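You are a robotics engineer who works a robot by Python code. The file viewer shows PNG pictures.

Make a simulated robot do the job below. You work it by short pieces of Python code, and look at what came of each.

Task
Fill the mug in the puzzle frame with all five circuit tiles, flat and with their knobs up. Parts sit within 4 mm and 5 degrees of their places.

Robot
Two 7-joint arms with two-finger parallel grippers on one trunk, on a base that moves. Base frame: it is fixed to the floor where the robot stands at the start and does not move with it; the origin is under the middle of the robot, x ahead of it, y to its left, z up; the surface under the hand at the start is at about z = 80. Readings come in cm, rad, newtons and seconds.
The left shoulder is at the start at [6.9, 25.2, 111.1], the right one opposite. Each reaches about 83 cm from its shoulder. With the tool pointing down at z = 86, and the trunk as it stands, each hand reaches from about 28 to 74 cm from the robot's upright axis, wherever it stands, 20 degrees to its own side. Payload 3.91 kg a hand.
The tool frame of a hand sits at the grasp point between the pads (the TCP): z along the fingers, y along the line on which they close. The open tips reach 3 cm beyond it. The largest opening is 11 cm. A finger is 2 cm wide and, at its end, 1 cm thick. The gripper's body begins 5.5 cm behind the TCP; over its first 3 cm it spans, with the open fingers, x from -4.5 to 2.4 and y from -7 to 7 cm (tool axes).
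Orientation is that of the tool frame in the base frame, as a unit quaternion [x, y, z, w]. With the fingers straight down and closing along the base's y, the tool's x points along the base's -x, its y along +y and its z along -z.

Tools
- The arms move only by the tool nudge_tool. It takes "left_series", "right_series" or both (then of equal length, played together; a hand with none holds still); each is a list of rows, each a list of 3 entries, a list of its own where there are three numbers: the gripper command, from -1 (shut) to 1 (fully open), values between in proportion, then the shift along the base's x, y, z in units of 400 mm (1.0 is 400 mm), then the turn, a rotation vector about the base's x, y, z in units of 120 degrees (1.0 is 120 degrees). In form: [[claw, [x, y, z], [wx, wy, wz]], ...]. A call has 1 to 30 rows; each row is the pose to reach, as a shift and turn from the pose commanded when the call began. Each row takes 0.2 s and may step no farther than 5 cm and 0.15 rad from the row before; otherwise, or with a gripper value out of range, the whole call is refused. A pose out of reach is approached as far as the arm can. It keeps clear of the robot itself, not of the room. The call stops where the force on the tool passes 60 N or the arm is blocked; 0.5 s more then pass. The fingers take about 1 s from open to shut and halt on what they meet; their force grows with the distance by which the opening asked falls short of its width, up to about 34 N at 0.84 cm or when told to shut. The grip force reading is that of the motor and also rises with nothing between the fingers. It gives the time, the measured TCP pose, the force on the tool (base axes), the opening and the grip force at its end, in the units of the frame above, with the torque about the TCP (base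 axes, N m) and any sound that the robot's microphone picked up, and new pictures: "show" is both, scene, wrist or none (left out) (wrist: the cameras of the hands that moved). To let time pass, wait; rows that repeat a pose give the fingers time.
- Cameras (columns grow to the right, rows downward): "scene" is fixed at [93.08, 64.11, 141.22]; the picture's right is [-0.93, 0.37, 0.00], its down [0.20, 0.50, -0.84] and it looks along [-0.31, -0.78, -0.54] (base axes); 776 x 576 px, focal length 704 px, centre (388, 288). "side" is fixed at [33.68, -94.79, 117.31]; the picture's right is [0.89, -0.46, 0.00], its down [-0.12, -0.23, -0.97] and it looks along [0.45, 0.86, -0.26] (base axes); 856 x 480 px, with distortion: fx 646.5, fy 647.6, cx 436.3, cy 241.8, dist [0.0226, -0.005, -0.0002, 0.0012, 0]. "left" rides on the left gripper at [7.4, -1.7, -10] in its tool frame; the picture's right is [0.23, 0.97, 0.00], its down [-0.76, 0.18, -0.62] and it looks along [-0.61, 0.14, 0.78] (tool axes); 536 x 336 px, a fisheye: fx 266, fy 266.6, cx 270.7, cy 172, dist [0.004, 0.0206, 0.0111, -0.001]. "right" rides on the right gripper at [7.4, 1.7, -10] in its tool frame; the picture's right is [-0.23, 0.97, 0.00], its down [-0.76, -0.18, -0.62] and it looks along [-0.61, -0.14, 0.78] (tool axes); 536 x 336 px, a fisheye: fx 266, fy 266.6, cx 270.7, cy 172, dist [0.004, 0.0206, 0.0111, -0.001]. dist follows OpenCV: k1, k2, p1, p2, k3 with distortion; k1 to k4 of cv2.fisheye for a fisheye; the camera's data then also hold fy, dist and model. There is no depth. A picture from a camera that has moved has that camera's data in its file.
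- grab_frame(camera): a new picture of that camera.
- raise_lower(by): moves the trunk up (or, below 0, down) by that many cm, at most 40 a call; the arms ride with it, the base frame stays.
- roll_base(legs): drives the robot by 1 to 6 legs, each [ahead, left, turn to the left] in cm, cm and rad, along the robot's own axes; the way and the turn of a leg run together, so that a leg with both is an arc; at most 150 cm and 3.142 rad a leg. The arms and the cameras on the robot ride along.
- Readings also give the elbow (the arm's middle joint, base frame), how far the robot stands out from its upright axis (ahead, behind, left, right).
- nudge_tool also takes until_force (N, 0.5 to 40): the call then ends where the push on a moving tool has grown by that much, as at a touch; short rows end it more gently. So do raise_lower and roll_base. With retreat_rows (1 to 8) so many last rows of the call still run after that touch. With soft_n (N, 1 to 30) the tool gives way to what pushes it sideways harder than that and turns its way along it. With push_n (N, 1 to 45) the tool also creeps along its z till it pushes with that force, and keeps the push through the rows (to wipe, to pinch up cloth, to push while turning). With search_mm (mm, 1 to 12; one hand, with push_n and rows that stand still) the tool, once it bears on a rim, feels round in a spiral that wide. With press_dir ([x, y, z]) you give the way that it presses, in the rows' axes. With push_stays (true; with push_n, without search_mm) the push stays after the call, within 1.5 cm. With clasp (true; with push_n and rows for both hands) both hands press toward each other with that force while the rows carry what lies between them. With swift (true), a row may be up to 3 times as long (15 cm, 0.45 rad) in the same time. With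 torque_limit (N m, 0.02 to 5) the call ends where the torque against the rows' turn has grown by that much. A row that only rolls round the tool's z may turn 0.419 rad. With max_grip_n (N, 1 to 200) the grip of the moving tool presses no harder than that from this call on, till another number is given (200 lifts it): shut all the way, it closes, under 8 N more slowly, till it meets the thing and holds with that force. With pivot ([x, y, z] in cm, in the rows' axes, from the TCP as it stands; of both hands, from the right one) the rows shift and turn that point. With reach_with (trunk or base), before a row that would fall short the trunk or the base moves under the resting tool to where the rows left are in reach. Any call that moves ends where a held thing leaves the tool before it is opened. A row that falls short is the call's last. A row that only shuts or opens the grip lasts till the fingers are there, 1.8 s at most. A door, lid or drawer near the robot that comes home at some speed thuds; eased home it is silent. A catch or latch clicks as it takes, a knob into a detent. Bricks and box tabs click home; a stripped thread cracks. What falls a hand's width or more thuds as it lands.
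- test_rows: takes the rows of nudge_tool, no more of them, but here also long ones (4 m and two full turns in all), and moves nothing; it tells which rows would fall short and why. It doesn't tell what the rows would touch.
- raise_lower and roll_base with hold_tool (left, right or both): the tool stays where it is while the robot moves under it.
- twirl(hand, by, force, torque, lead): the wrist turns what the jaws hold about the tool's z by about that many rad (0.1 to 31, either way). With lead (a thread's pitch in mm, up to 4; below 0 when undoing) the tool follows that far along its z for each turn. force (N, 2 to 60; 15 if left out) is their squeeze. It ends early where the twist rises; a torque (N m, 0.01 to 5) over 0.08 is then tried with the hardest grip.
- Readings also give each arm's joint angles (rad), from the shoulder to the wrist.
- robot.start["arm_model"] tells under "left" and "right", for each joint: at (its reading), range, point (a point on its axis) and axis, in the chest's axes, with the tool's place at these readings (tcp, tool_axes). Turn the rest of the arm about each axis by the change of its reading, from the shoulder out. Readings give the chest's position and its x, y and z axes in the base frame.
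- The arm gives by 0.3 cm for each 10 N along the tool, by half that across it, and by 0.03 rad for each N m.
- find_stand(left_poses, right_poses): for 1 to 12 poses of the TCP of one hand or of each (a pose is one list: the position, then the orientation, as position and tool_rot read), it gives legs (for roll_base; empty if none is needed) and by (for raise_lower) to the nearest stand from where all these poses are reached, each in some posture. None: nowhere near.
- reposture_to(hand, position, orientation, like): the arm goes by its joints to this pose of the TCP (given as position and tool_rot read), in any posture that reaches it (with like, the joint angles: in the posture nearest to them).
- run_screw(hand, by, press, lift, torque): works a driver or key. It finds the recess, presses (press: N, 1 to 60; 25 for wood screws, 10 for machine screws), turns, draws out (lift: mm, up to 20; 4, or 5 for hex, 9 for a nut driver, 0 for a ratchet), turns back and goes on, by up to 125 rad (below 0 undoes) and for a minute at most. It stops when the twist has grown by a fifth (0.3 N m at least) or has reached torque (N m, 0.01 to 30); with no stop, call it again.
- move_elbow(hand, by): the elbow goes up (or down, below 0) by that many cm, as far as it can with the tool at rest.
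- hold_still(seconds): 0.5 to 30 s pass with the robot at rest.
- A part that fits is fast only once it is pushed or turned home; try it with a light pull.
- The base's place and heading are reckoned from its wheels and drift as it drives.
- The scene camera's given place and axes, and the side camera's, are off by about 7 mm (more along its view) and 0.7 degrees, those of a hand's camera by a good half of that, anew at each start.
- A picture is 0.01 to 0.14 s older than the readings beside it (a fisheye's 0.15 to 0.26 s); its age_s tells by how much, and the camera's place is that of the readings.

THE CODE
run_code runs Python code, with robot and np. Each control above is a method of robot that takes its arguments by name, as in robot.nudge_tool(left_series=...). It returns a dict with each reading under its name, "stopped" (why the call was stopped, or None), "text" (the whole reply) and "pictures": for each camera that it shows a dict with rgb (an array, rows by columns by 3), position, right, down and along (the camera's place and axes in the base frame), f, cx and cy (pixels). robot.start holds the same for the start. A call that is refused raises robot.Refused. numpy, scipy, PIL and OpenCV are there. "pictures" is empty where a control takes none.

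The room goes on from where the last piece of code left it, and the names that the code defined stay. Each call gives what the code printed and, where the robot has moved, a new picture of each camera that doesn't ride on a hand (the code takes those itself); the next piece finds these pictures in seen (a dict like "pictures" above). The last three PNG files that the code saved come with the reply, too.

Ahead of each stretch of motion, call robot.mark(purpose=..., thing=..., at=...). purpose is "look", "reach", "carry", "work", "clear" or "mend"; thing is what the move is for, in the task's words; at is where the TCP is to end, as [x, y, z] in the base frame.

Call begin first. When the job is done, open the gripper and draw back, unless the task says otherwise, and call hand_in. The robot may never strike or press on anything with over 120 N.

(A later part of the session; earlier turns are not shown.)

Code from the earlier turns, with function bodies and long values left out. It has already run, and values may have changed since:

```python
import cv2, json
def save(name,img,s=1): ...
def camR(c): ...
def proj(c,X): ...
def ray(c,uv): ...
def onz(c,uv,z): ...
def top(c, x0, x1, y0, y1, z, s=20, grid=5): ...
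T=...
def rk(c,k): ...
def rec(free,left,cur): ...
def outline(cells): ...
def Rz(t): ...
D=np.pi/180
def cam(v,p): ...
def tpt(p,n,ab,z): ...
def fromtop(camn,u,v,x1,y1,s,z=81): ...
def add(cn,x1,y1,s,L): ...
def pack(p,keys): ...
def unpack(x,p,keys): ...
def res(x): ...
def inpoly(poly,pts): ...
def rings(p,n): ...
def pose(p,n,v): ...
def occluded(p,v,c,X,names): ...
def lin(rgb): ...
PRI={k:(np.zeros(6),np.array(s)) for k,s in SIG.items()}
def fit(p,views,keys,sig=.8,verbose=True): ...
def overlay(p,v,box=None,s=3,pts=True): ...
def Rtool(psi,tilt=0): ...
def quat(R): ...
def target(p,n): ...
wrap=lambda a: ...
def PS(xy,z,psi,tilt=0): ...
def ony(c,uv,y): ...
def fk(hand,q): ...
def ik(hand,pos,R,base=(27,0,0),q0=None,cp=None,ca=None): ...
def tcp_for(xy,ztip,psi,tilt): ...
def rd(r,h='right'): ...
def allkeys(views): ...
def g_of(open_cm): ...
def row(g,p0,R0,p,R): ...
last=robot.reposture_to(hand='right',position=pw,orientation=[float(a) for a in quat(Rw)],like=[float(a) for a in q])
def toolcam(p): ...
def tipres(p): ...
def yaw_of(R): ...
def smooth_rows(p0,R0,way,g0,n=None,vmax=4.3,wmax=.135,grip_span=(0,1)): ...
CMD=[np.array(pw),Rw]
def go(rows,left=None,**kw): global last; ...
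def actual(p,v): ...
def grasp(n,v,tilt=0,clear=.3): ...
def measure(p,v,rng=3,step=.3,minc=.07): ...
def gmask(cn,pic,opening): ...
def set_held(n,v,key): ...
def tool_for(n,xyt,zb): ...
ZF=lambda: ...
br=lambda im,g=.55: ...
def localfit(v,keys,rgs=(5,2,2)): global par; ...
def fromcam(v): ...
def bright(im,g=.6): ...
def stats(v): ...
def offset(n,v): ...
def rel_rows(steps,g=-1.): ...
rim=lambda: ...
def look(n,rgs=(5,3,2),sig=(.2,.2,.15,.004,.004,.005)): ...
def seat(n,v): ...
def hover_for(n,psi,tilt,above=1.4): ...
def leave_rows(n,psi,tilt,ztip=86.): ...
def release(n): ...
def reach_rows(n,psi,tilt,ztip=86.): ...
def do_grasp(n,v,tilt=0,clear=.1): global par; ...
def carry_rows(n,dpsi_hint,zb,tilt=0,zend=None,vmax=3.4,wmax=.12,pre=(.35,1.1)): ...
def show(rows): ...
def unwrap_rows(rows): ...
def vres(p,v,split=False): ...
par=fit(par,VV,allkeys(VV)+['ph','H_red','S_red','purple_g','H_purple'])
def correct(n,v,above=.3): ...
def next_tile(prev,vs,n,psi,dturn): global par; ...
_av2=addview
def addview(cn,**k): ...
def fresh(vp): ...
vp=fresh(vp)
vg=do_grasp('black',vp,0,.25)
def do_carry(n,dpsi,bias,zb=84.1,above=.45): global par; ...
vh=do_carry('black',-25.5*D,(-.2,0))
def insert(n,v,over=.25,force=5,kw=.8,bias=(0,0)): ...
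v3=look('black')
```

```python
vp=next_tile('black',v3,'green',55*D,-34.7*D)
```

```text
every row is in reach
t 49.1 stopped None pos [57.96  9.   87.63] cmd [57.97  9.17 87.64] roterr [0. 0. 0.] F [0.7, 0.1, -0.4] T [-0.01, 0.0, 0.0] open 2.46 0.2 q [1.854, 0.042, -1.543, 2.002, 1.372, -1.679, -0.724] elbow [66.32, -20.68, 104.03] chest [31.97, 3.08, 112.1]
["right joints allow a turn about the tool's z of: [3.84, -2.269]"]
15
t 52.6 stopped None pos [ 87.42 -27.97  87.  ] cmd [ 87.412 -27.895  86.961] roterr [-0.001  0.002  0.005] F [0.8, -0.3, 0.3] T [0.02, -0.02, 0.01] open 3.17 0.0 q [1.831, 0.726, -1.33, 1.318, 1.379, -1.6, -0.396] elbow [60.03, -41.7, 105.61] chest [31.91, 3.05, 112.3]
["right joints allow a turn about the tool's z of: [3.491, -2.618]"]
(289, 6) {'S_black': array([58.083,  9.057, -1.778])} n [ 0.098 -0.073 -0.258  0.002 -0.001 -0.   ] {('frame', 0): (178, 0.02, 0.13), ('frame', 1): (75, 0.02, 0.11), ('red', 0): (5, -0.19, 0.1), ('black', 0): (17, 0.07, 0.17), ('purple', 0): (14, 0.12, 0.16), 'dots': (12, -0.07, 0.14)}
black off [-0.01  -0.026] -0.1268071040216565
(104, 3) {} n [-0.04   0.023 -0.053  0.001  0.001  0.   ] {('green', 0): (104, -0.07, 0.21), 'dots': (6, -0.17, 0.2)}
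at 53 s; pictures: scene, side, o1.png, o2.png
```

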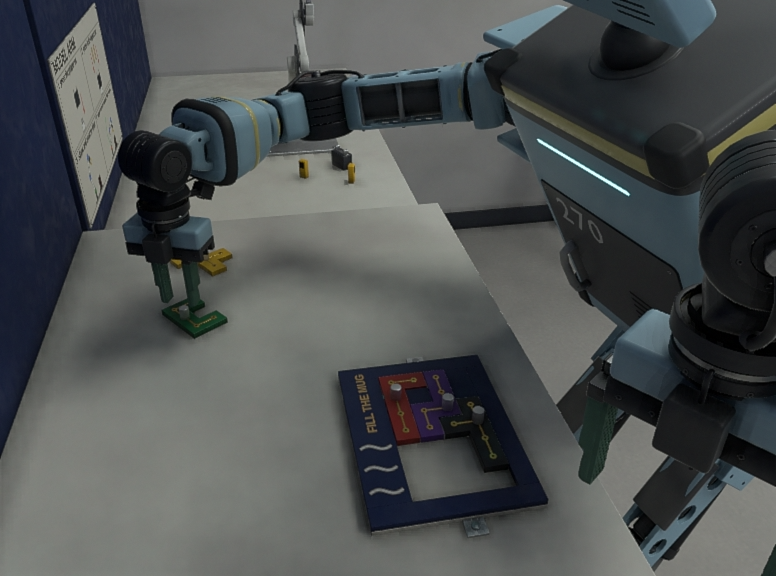

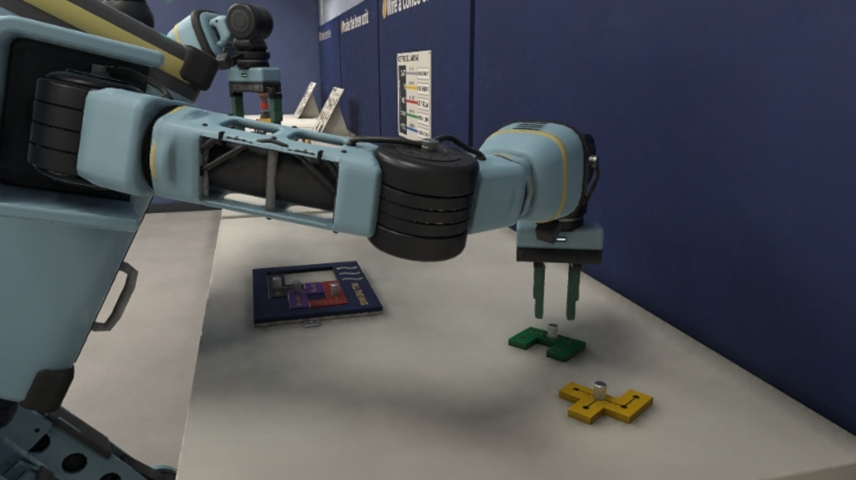

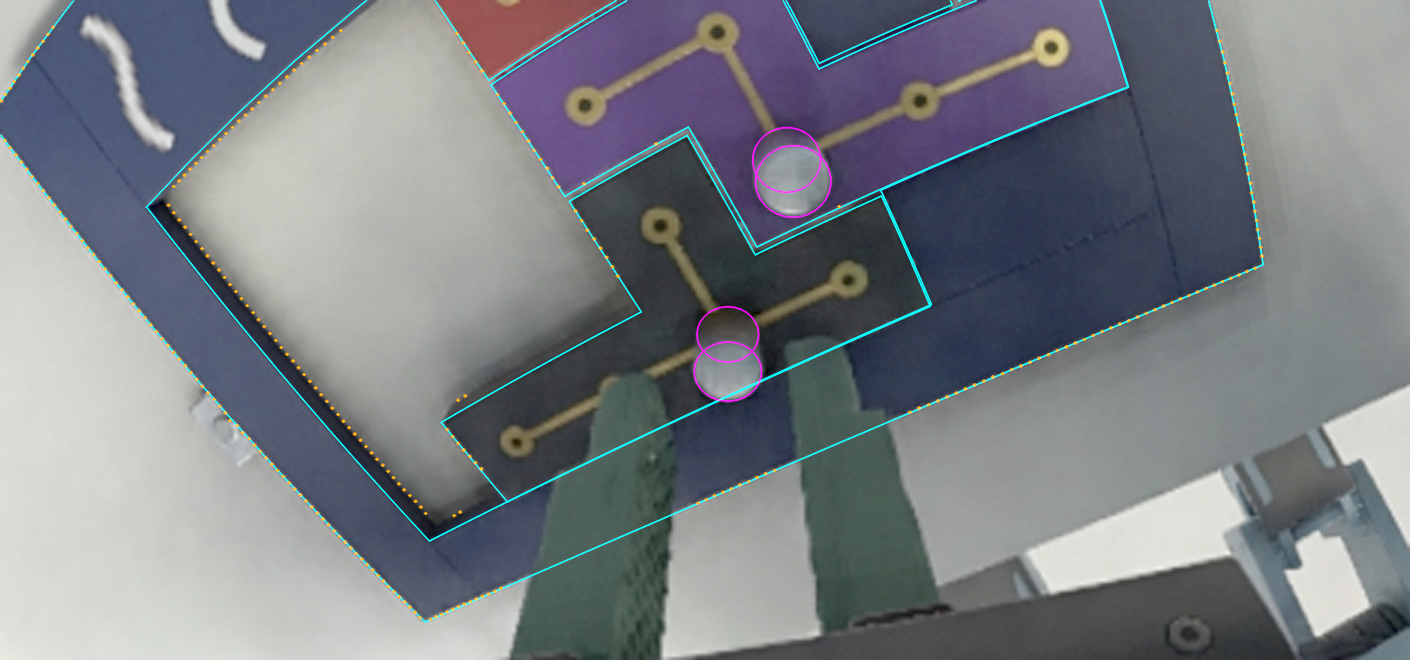

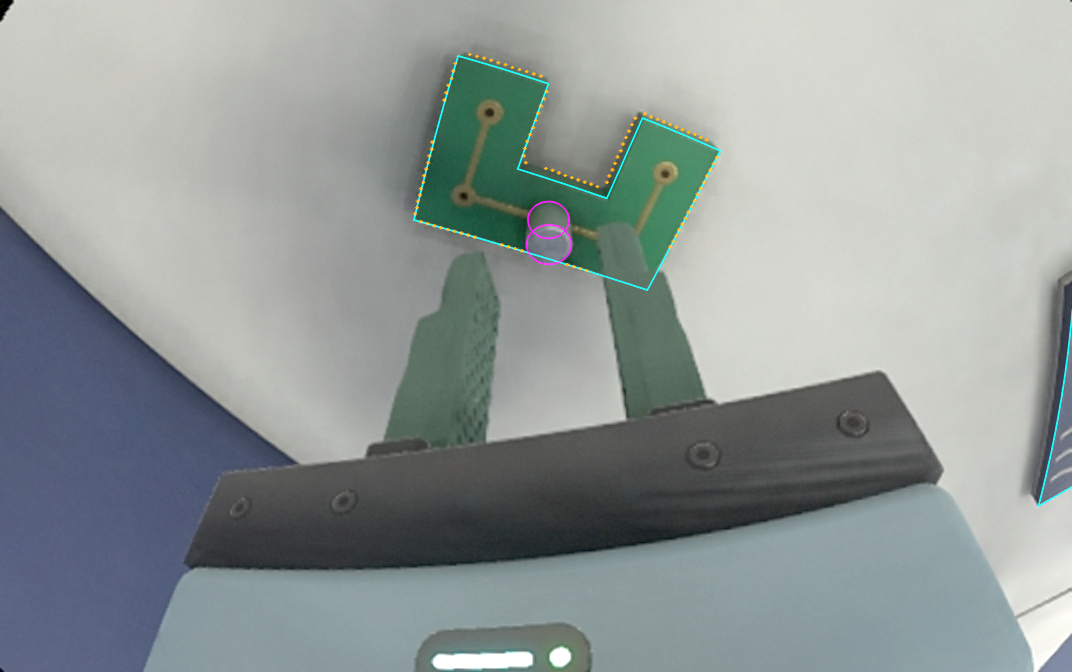

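```python
vp=fresh(vp)
vg=do_grasp('green',vp,0,.2)
save('o2.png',bright(overlay(par,vg,(130,0,436,220),3)))
H=par['H_green'];assert 1.2<last['right_opening']<1.4 and abs(H[0])<.35 and -4.3<H[2]<-3.9
vh=do_carry('green',-34.7*D,(0,0))
```

```text
(106, 3) {} n [-0.039  0.023 -0.053  0.001  0.001 -0.   ] {('green', 0): (106, -0.07, 0.21), 'dots': (6, -0.17, 0.21)}
grasp goal [ 87.412 -27.895  83.961] shift [-0.083  0.041 -2.919]
t 54.1 stopped None pos [ 87.32 -27.97  84.14] cmd [ 87.329 -27.854  84.043] roterr [-0.001  0.002  0.003] F [0.7, -1.0, 1.4] T [-0.01, 0.0, -0.02] open 1.24 34.3 q [1.784, 0.719, -1.335, 1.302, 1.353, -1.552, -0.403] elbow [59.81, -42.05, 104.16] chest [31.91, 3.06, 112.3]
["right joints allow a turn about the tool's z of: [3.491, -2.618]"]
(96, 3) {'green_g': array([ 87.261, -27.799,  -1.174])} n [-0.039  0.023 -0.1    0.002  0.001 -0.   ] {('green', 0): (96, -0.04, 0.19), 'dots': (6, -0.17, 0.16)}
moved [-0.151  0.096 -0.005]
held [ 0.027 -0.028 -4.153 -0.003  0.001 -2.14 ]
20 [[87.3, -27.9, 84.4, 55.0], [87.3, -27.9, 85.1, 55.0], [86.8, -26.8, 86.1, 54.4], [85.6, -24.2, 87.8, 52.6], [84.1, -21.1, 88.0, 50.1], [82.7, -18.0, 88.1, 47.5], [81.3, -14.9, 88.2, 44.7], [79.8, -11.8, 88.2, 41.9], [78.4, -8.8, 88.3, 39.1], [76.9, -5.7, 88.3, 36.5], [75.5, -2.6, 88.3, 33.9], [74.0, 0.5, 88.3, 31.3], [72.6, 3.6, 88.3, 28.7], [71.1, 6.7, 88.3, 26.2], [69.7, 9.7, 88.3, 23.6], [68.6, 12.0, 88.3, 21.7], [68.1, 13.1, 88.0, 20.8], [68.1, 13.1, 87.1, 20.8], [68.1, 13.1, 86.2, 20.8], [68.1, 13.1, 85.9, 20.8]] max turn 0.04908112252031501
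every row is in reach
t 58.4 stopped None pos [68.05 13.03 85.97] cmd [68.085 13.124 85.948] roterr [0.001 0.006 0.   ] F [-0.4, -0.5, -1.3] T [-0.02, 0.0, -0.02] open 1.24 34.1 q [1.768, -0.049, -1.436, 1.571, 1.264, -1.714, 1.213] elbow [65.66, -17.35, 101.32] chest [32.03, 3.16, 111.98]
["right joints allow a turn about the tool's z of: [1.92, -4.189]"]
(230, 8) {'H_green': array([ 0.035, -0.027, -4.153, -0.004,  0.001, -2.14 ])} n [-0.2    0.053  0.106  0.    -0.002  0.007] {('frame', 0): (170, 0.02, 0.1), ('frame', 1): (13, 0.17, 0.07), ('black', 0): (18, 0.23, 0.52), ('green', 0): (29, 0.04, 0.18), 'dots': (16, 0.02, 0.08)}
tile at [68.009 13.102 81.844] tilt [-0.     0.005] to go [0.11  0.021] turn deg -0.45 down 1.4
at 58 s; pictures: scene, side, o2.png, o1.png
```

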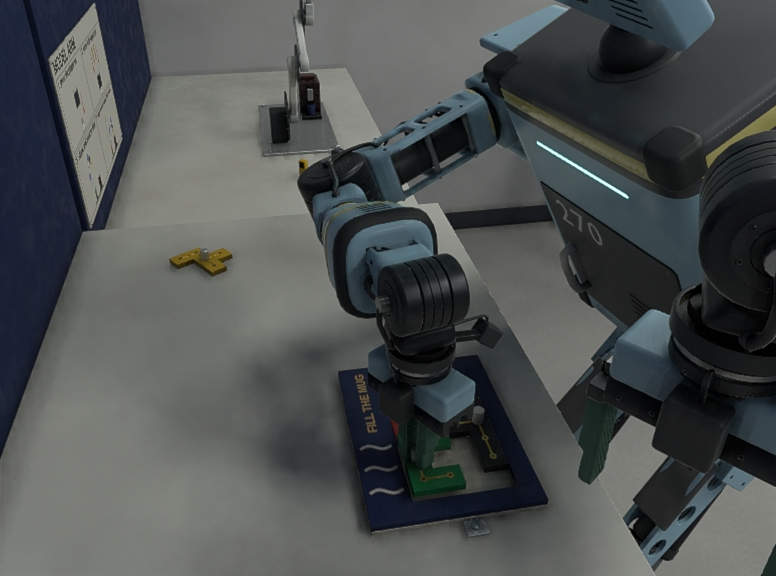

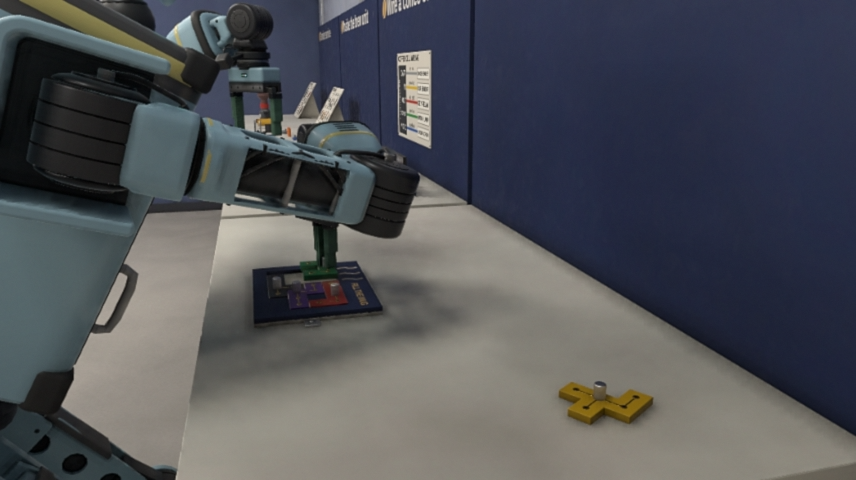

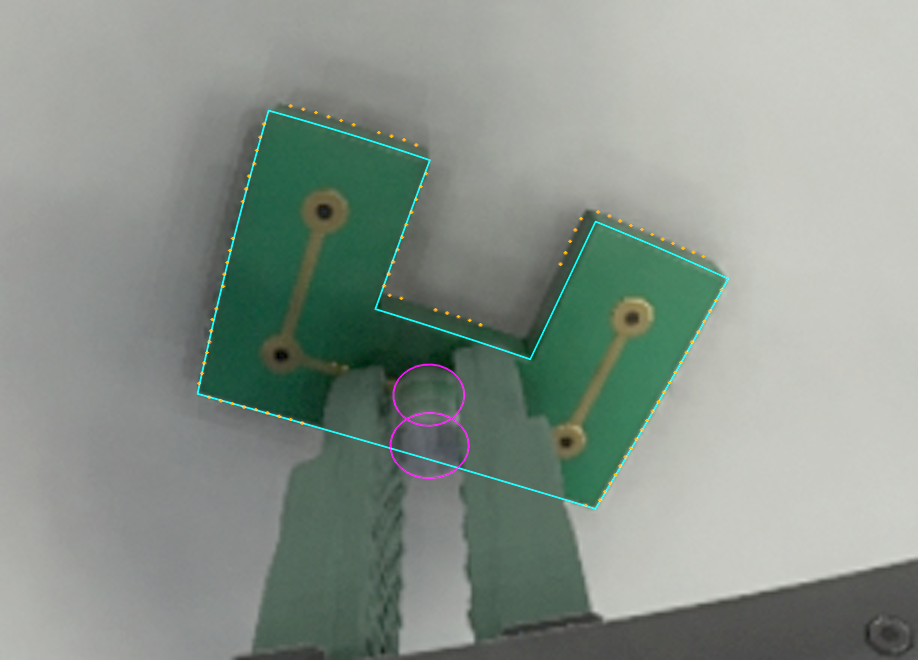

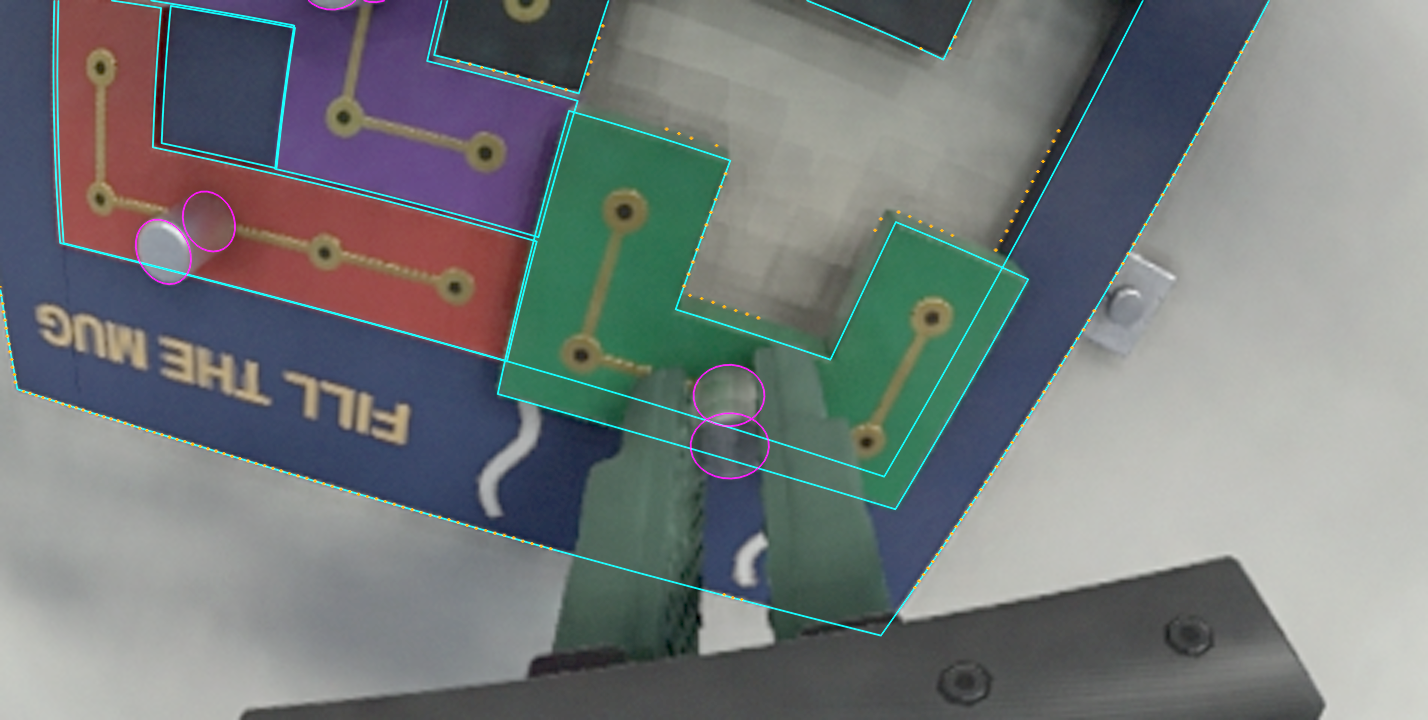

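```python
insert('green',vh,bias=(-.02,-.025))
v3=look('green');offset('green',v3)
save('o1.png',bright(overlay(par,v3,(30,0,506,240),3)))
```

```text
tile at [68.009 13.102 81.844] tilt [-0.     0.005] to go [0.11  0.021] turn deg -0.45 down 1.4
t 60.5 stopped stopped in row 7 (right hand): the force on the tool changed by as much as was asked; the commanded pose now lies on the row's line, as far along as the tool got pos [68.11 13.07 84.63] cmd [68.175 13.12  84.299] roterr [0.001 0.004 0.004] F [-0.9, 0.2, 0.6] T [0.03, -0.01, -0.04] open 1.24 34.2 q [1.761, -0.045, -1.463, 1.562, 1.255, -1.684, 1.21] elbow [65.39, -17.62, 100.86] chest [32.01, 3.16, 112.01]
["right joints allow a turn about the tool's z of: [1.92, -4.189]", "stopped in row 7 (right hand): the force on the tool changed by as much as was asked; the commanded pose now lies on the row's line, as far along as the tool got"]
(225, 8) {'H_green': array([ 0.032, -0.024, -4.152, -0.004,  0.001, -2.14 ])} n [ 0.006 -0.055  0.066  0.001 -0.001  0.001] {('frame', 0): (155, 0.02, 0.1), ('frame', 1): (15, 0.15, 0.06), ('black', 0): (18, 0.37, 0.66), ('green', 0): (37, -0.01, 0.14), 'dots': (16, 0.02, 0.06)}
tile at [68.114 13.071 80.473] tilt [0.001 0.004] to go [0.005 0.052] turn deg 0.0 down 0.03
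at 60 s; pictures: scene, side, o1.png
```

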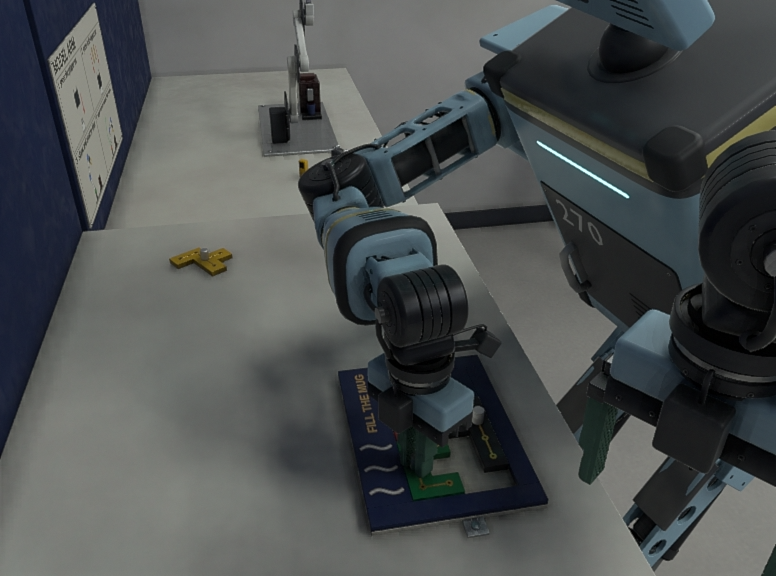

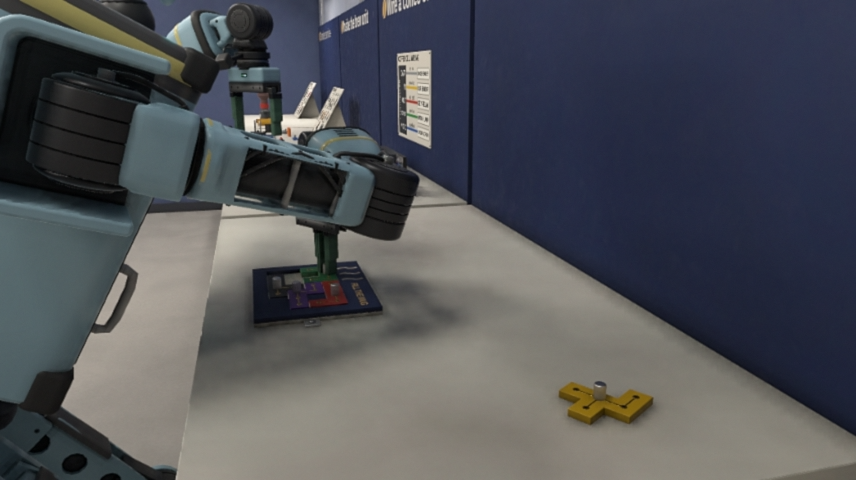

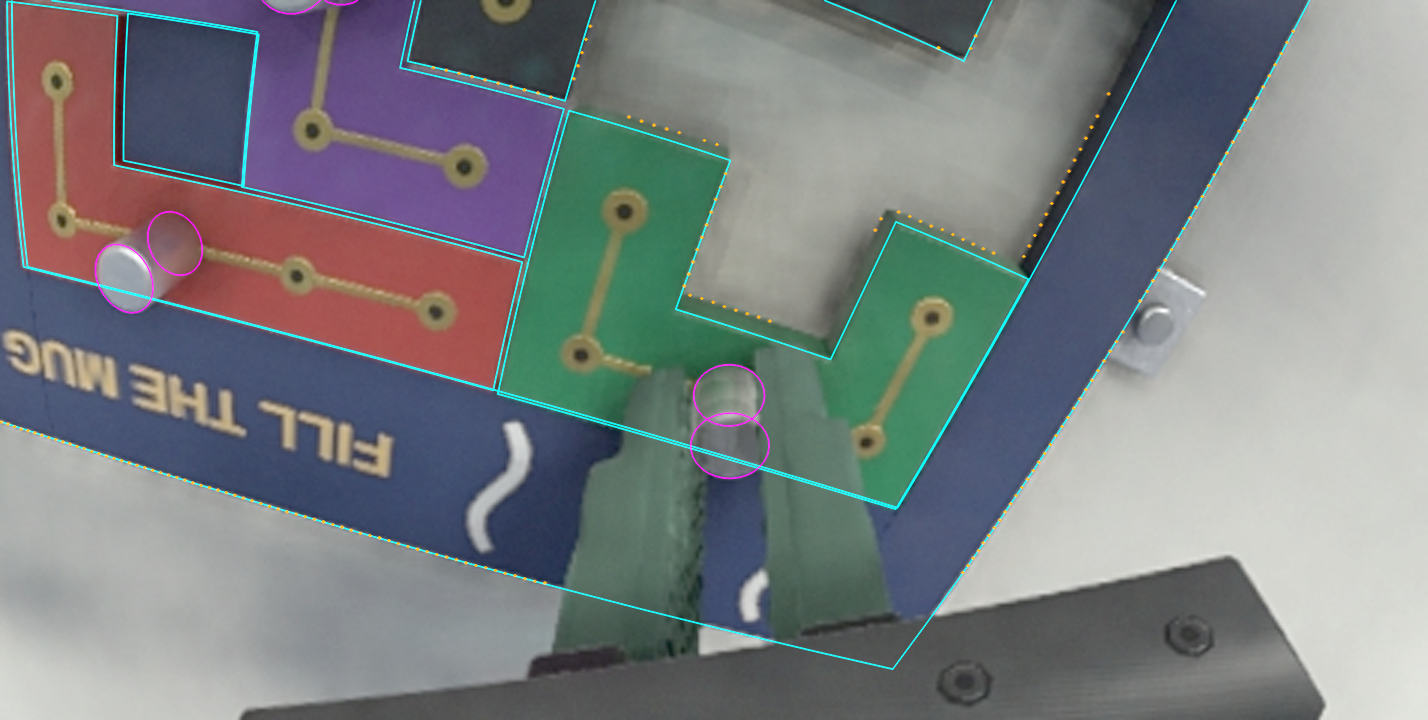

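```python
vp=next_tile('green',v3,'yellow',10*D,148*D)
```

```text
every row is in reach
t 62.0 stopped None pos [68.23 13.02 87.74] cmd [68.11 13.07 87.63] roterr [-0.     0.002  0.   ] F [-0.5, -0.5, 0.3] T [0.01, -0.02, -0.01] open 2.44 0.1 q [1.798, -0.049, -1.417, 1.58, 1.293, -1.733, 1.22] elbow [65.84, -17.45, 102.21] chest [32.02, 3.16, 112.01]
["right joints allow a turn about the tool's z of: [1.92, -4.189]"]
16
t 65.7 stopped None pos [ 81.4  -44.42  86.75] cmd [ 81.426 -44.336  86.961] roterr [ 0.    -0.004  0.004] F [-1.0, -0.4, 0.1] T [0.02, -0.03, -0.03] open 3.16 0.2 q [1.738, 1.087, -1.227, 1.398, 1.41, -1.583, 0.106] elbow [51.29, -50.43, 105.89] chest [31.99, 3.06, 111.9]
["right joints allow a turn about the tool's z of: [2.793, -3.142]"]
(248, 9) {'S_green': array([68.134, 13.071, -1.774])} n [-0.1   -0.042  0.078  0.    -0.002  0.   ] {('frame', 0): (169, 0.02, 0.1), ('frame', 1): (17, 0.16, 0.09), ('black', 0): (18, 0.17, 0.39), ('green', 0): (44, 0.18, 0.51), 'dots': (18, 0.05, 0.09)}
green off [ 0.016 -0.052] 0.11141639659546904
(77, 2) {} n [ 0.098  0.012  0.053  0.    -0.001  0.001] {('yellow', 0): (77, -0.16, 0.5), 'dots': (4, -0.13, 0.22)}
at 66 s; pictures: scene, side, o1.png, o2.png
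```

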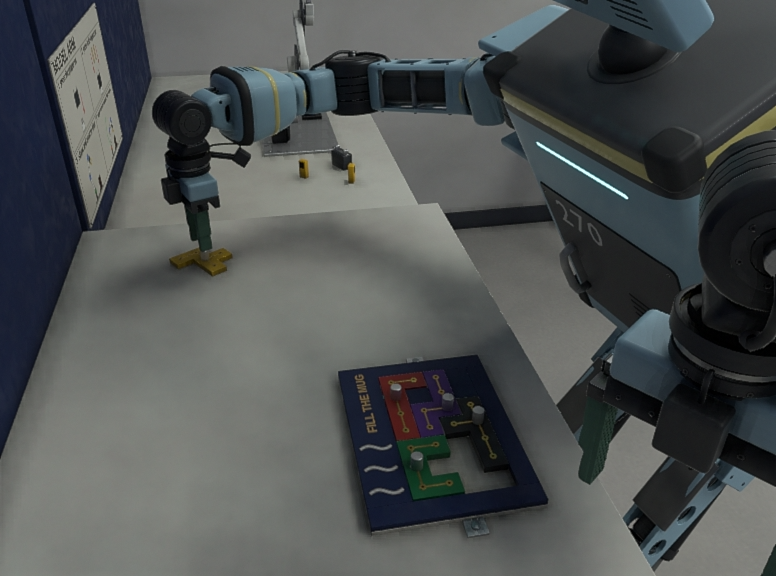

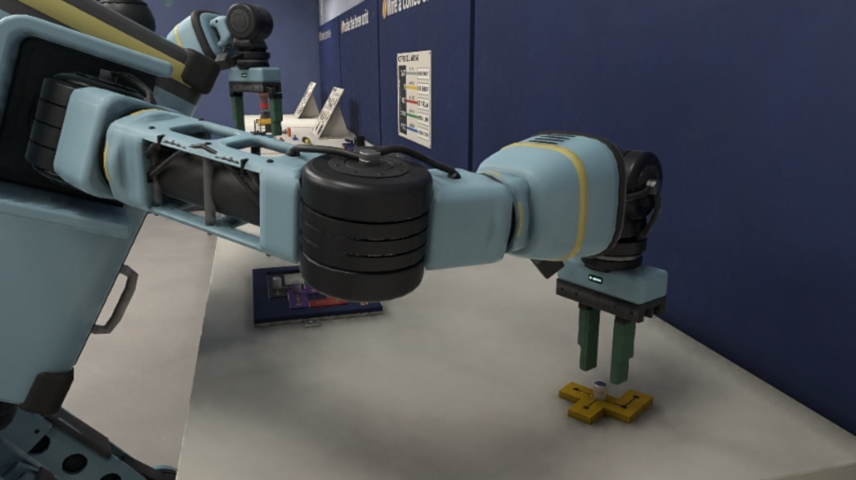

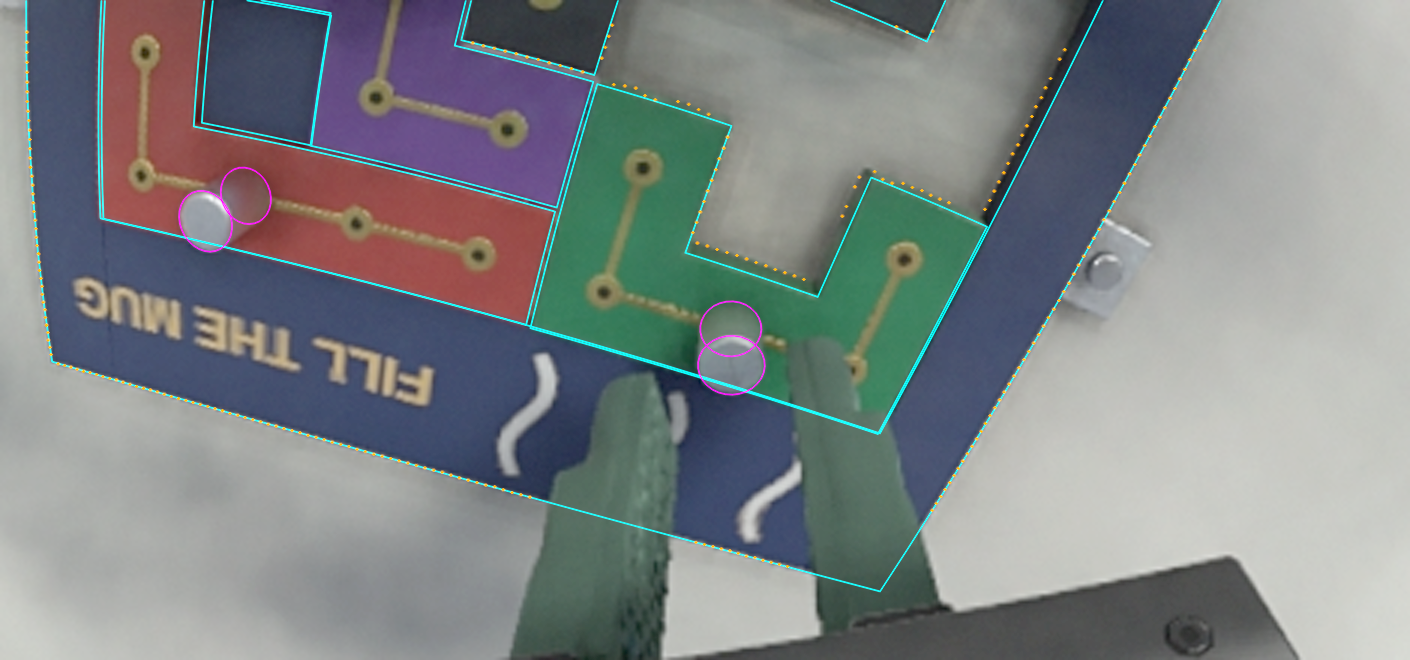

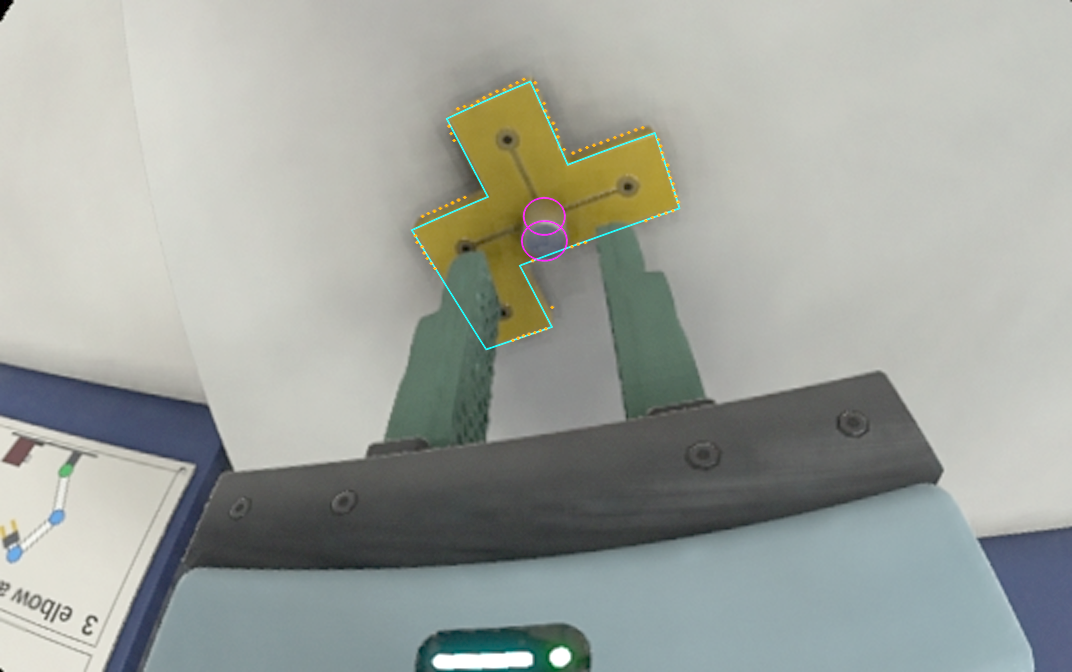

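```python
vp=fresh(vp)
vg=do_grasp('yellow',vp,0,.2)
save('o2.png',bright(overlay(par,vg,(130,0,436,220),3)))
H=par['H_yellow'];assert 1.2<last['right_opening']<1.4 and abs(H[0])<.35 and -4.3<H[2]<-3.9
vh=do_carry('yellow',148*D,(-.14,0))
```

```text
(74, 2) {} n [ 0.104  0.011  0.044  0.    -0.001  0.001] {('yellow', 0): (74, -0.17, 0.5), 'dots': (4, -0.13, 0.25)}
grasp goal [ 81.426 -44.336  83.961] shift [-0.16  -0.047 -2.908]
t 67.1 stopped None pos [ 81.35 -44.51  84.02] cmd [ 81.266 -44.383  84.053] roterr [ 0.    -0.002 -0.004] F [0.2, -0.4, 0.9] T [0.01, 0.05, 0.03] open 1.29 33.8 q [1.686, 1.079, -1.234, 1.384, 1.395, -1.525, 0.11] elbow [51.0, -50.01, 104.89] chest [31.99, 3.06, 111.9]
["right joints allow a turn about the tool's z of: [2.793, -3.142]"]
(66, 2) {'yellow_g': array([ 81.589, -44.46 ,  -1.216])} n [ 0.104  0.011  0.057 -0.    -0.002  0.001] {('yellow', 0): (66, -0.09, 0.28), 'dots': (4, -0.12, 0.2)}
moved [ 0.163 -0.124 -0.   ]
held [-0.056 -0.043 -4.129  0.001  0.004 -1.386]
27 [[81.3, -44.4, 84.4, 10.0], [81.3, -44.4, 85.2, 10.0], [80.9, -43.2, 86.1, 13.2], [80.0, -40.6, 87.7, 20.3], [79.1, -37.8, 87.9, 27.5], [78.2, -35.0, 88.0, 34.7], [77.2, -32.1, 88.0, 41.9], [76.3, -29.2, 88.1, 49.1], [75.3, -26.3, 88.2, 56.3], [74.4, -23.3, 88.2, 63.5], [73.4, -20.4, 88.2, 70.6], [72.5, -17.4, 88.2, 77.8], [71.5, -14.6, 88.2, 85.0], [70.6, -11.7, 88.2, 92.2], [69.6, -8.8, 88.2, 99.4], [68.7, -5.9, 88.2, 106.6], [67.8, -3.1, 88.2, 113.8], [66.8, -0.2, 88.2, 121.0], [65.9, 2.6, 88.2, 128.2], [64.9, 5.5, 88.2, 135.4], [64.0, 8.3, 88.2, 142.6], [63.1, 11.2, 88.2, 149.8], [62.4, 13.3, 88.2, 155.2], [62.1, 14.3, 87.9, 157.7], [62.1, 14.3, 87.1, 157.7], [62.1, 14.3, 86.2, 157.7], [62.1, 14.3, 85.9, 157.7]] max turn 0.12554389456711593
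every row is in reach
t 73.0 stopped None pos [61.95 14.33 86.05] cmd [62.054 14.316 85.924] roterr [ 0.005  0.003 -0.005] F [-0.6, -0.5, -0.4] T [0.01, 0.0, 0.01] open 1.29 33.7 q [1.824, -0.082, -1.538, 1.714, 1.33, -1.653, -0.965] elbow [65.55, -16.37, 103.04] chest [32.09, 3.1, 112.12]
["right joints allow a turn about the tool's z of: [4.014, -1.92]"]
(230, 10) {'H_yellow': array([-0.058, -0.05 , -4.129,  0.001,  0.004, -1.386])} n [0.1   0.01  0.021 0.    0.002 0.001] {('frame', 0): (171, -0.0, 0.17), ('frame', 1): (1, 0.34, 0.0), ('black', 0): (5, 0.37, 0.43), ('green', 0): (31, 0.09, 0.13), ('yellow', 0): (22, 0.0, 0.1), 'dots': (20, -0.12, 0.15)}
tile at [62.255 14.334 81.821] tilt [ 0.001 -0.002] to go [-0.006  0.009] turn deg 0.19 down 1.38
at 73 s; pictures: scene, side, o2.png, o1.png
```

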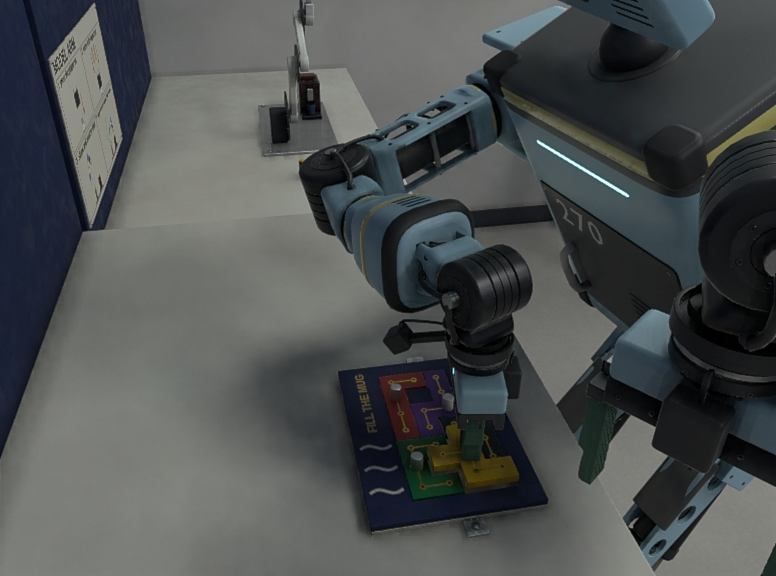

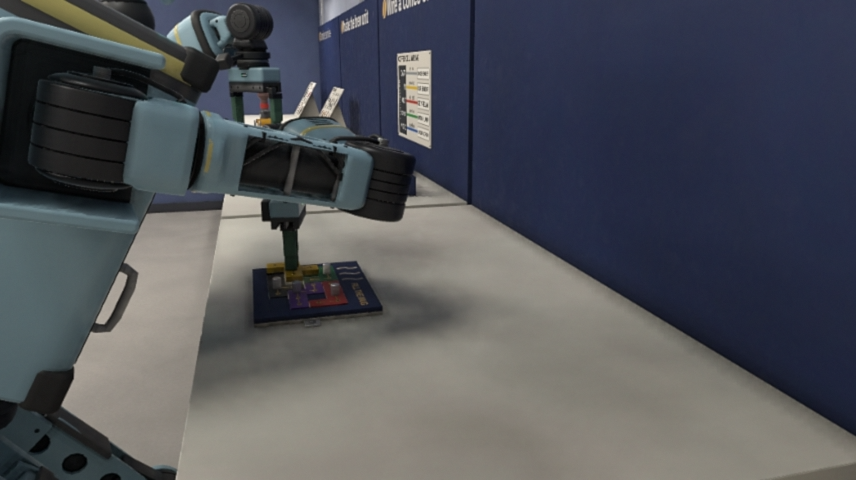

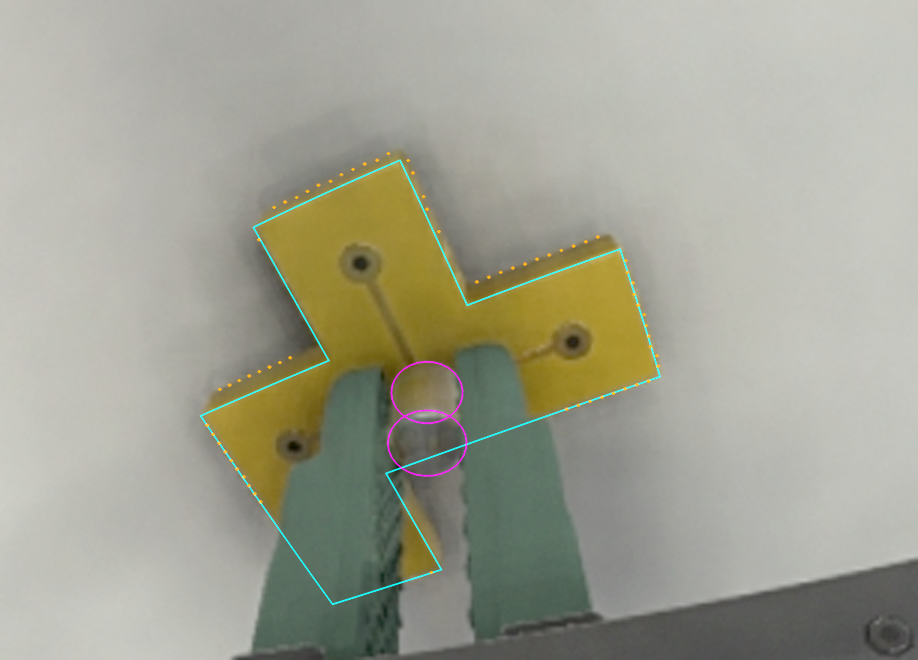

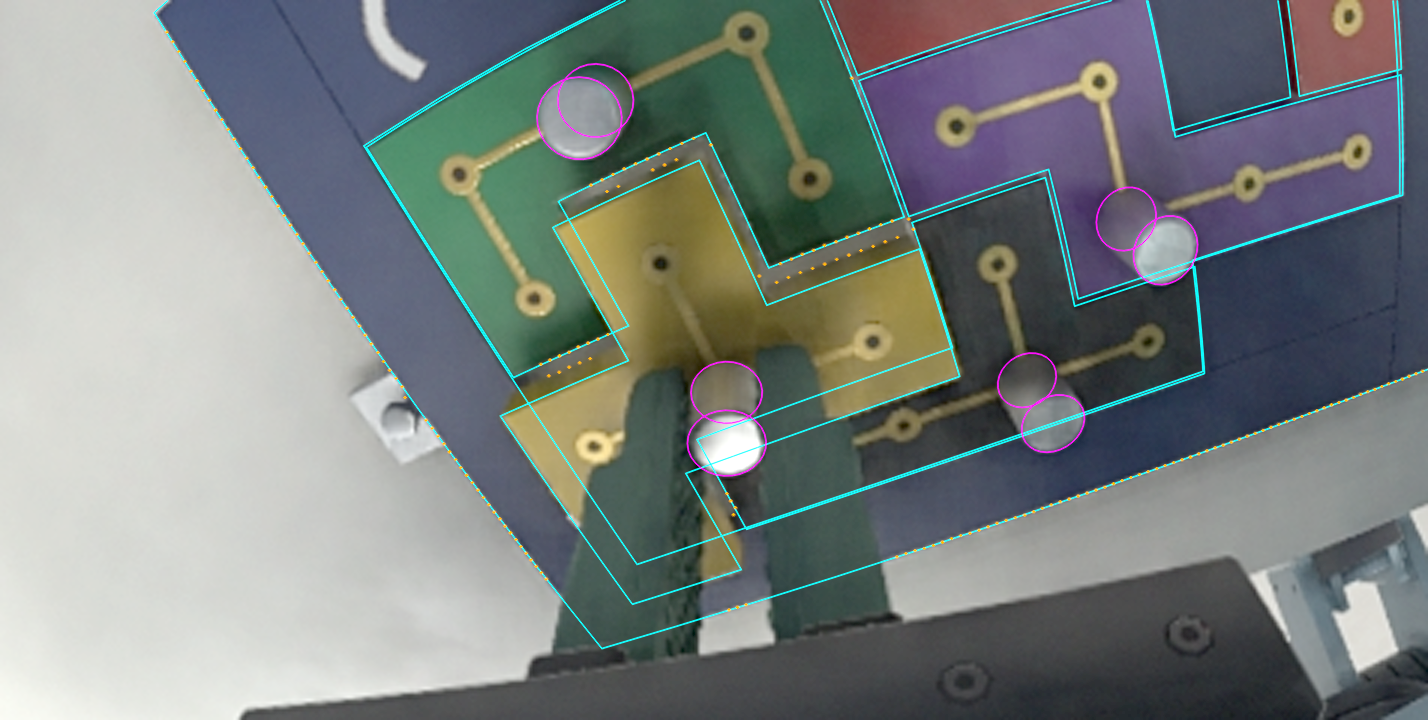

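```python
insert('yellow',vh,bias=(.02,-.012),kw=1.)
v3=look('yellow');offset('yellow',v3)
save('o1.png',bright(overlay(par,v3,(30,0,506,240),3)))
```

```text
tile at [62.255 14.334 81.821] tilt [ 0.001 -0.002] to go [-0.006  0.009] turn deg 0.19 down 1.38
t 75.1 stopped stopped in row 7 (right hand): the force on the tool changed by as much as was asked; the commanded pose now lies on the row's line, as far along as the tool got pos [62.11 14.24 84.64] cmd [62.069 14.312 84.298] roterr [0.002 0.002 0.002] F [0.4, -0.3, 0.8] T [-0.04, -0.04, 0.02] open 1.29 34.3 q [1.805, -0.08, -1.56, 1.703, 1.307, -1.635, -0.983] elbow [65.49, -16.3, 102.28] chest [32.08, 3.11, 112.12]
["right joints allow a turn about the tool's z of: [4.189, -1.92]", "stopped in row 7 (right hand): the force on the tool changed by as much as was asked; the commanded pose now lies on the row's line, as far along as the tool got"]
(134, 11) {'H_yellow': array([-0.056, -0.043, -4.129,  0.001,  0.004, -1.386])} n [ 0.26  -0.059  0.053 -0.001  0.002  0.002] {('frame', 0): (133, 0.02, 0.12), ('green', 0): (1, 0.03, 0.0), 'dots': (22, -0.08, 0.15)}
tile at [62.344 14.286 80.475] tilt [-0.001 -0.   ] to go [-0.095  0.056] turn deg -0.19 down 0.03
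at 75 s; pictures: scene, side, o1.png
```

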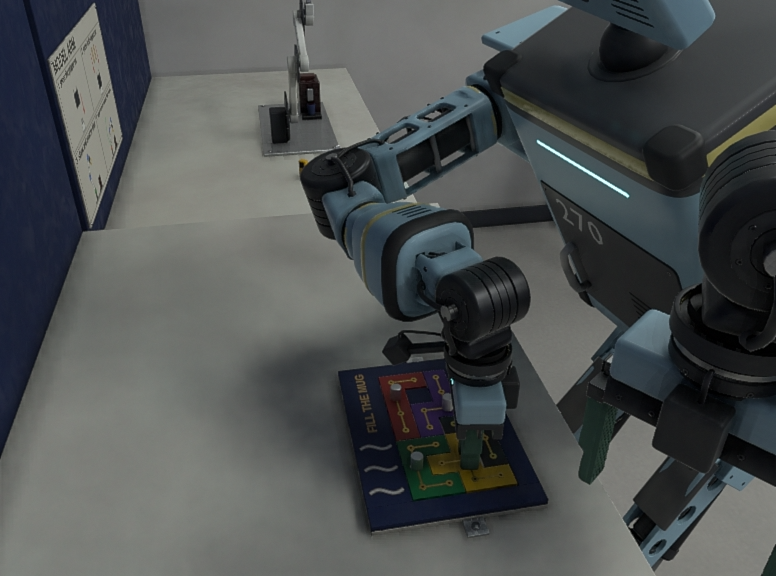

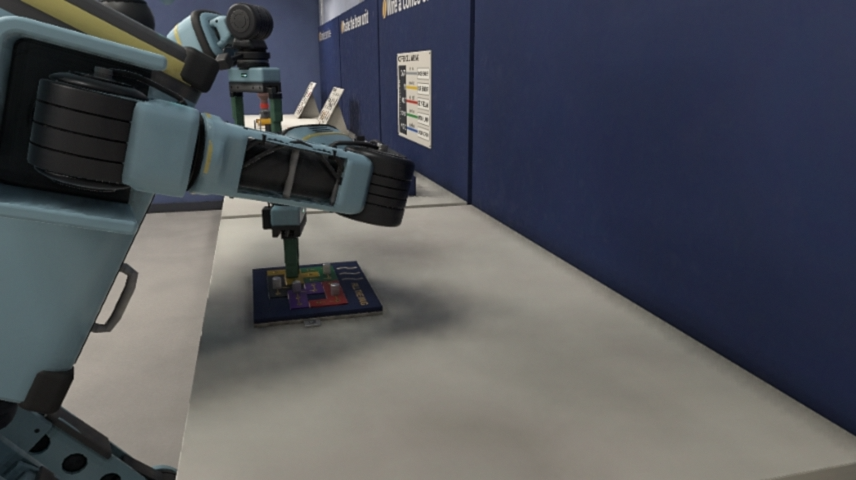

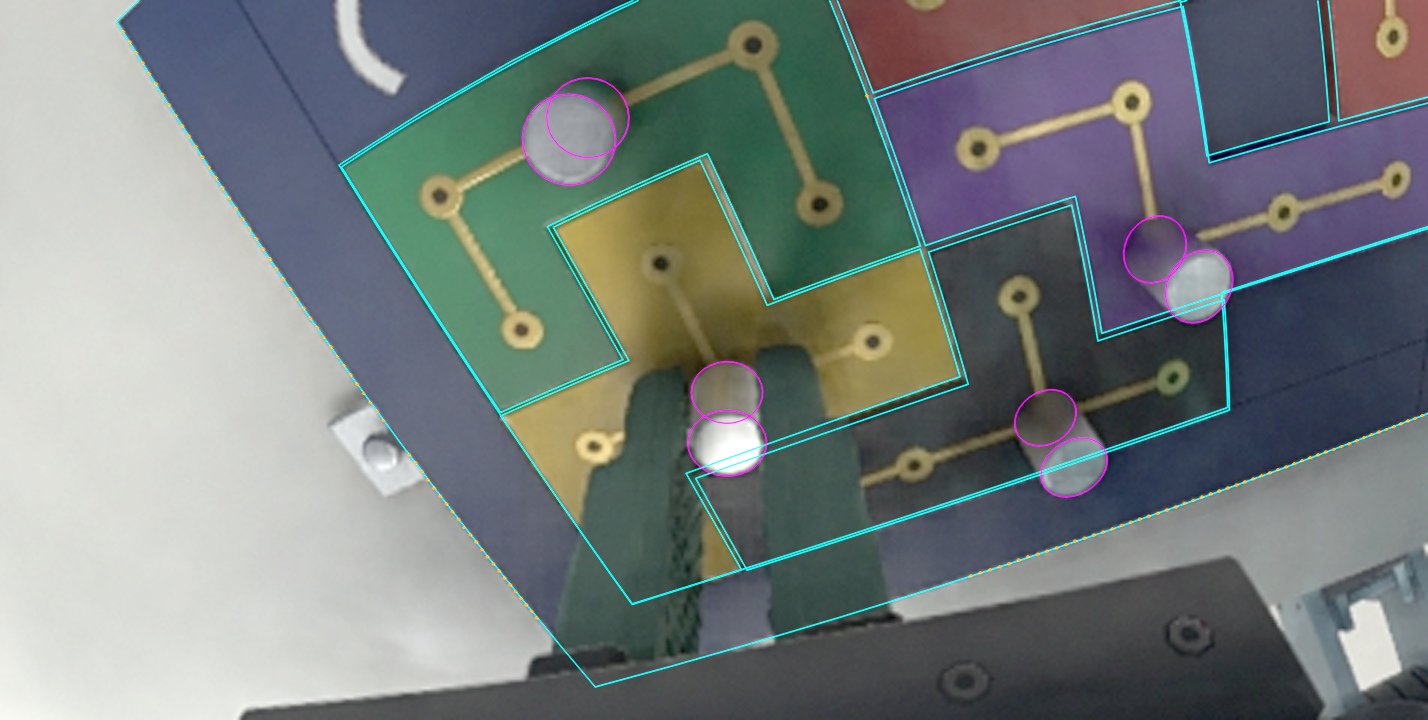

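```python
seat('yellow',v3)
g=g_of(2.5);end=np.array([1.,-14.,14.])
robot.mark(purpose="clear",thing="yellow circuit tile",at=[float(a) for a in CMD[0]+end])
rows=[[g,[0,0,0],[0,0,0]],[g,[0,0,.8/40],[0,0,0]],[g,[0,0,2.6/40],[0,0,0]]]
for gg,d in [(g,(0,-.6,5.4)),(-.2,(.2,-2.8,8.4)),(.2,(.4,-6,11)),(.6,(.7,-9.6,12.8)),(1,(.9,-12.6,13.7)),(1,tuple(end))]:
    rows.append([float(gg),[float(a/40) for a in d],[0,0,0]])
t=robot.test_rows(right_series=rows)['text'];print(t);assert 'every row is in reach' in t
go(rows)
vf=addview('right');PRI['n_'+vf['id']]=(np.zeros(6),np.array([.3,.3,.2,.004,.004,.006]))
localfit(vf,[],(5,3,2))
SK=['S_'+n for n in T]
for k in SK: PRI[k]=(par[k].copy(),np.array([.5,.5,.1]))
# keep only the solder pads of the tiles, and the frame's outline
vf['M']={k:x for k,x in vf['M'].items() if k==('frame',0)}
print([(n,tuple(ab)) for n,ab,_ in vf['dots']])
par=fit(par,[vf],SK+['n_'+vf['id']],verbose=False);print(stats(vf))
for n in T: tg=target(par,n);print(n,'mm',(par['S_'+n][:2]-tg[:2])*10,'deg',round(wrap(par['S_'+n][2]-tg[2])/D,2))
vs=addview('scene');vd=addview('side')
save('o1.png',bright(overlay(par,vf,None,3,False)))
save('o2.png',np.hstack([bright(cv2.resize(vs['pic']['rgb'][345:545,325:560],None,fx=4,fy=4,interpolation=cv2.INTER_CUBIC),.8),bright(overlay(par,vs,(325,345,560,545),4,False),.8)]))
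save('o3.png',bright(cv2.resize(vd['pic']['rgb'][245:345,235:405],None,fx=8,fy=8,interpolation=cv2.INTER_CUBIC),.7))
```

```text
every row is in reach
t 77.5 stopped None pos [63.17  0.22 98.66] cmd [63.11  0.24 98.64] roterr [ 0.007  0.005 -0.002] F [0.7, 0.6, -0.8] T [0.01, -0.01, 0.01] open 11.0 0.1 q [2.115, 0.333, -1.396, 2.086, 1.7, -1.71, -0.99] elbow [66.28, -30.16, 113.28] chest [32.1, 3.07, 111.97]
["right joints allow a turn about the tool's z of: [4.014, -1.92]"]
(175, 0) {} n [ 0.2    0.151 -0.08   0.001 -0.001  0.001] {('frame', 0): (175, -0.06, 0.35)}
[]
{('frame', 0): (175, -0.06, 0.35)}
red mm [-0.206 -0.293] deg 0.05
black mm [-0.104 -0.255] deg -0.13
green mm [ 0.156 -0.516] deg 0.11
yellow mm [ 0.952 -0.564] deg 0.19
purple mm [ 0.006 -0.151] deg -0.08
at 78 s; pictures: scene, side, o1.png, o2.png, o3.png
```

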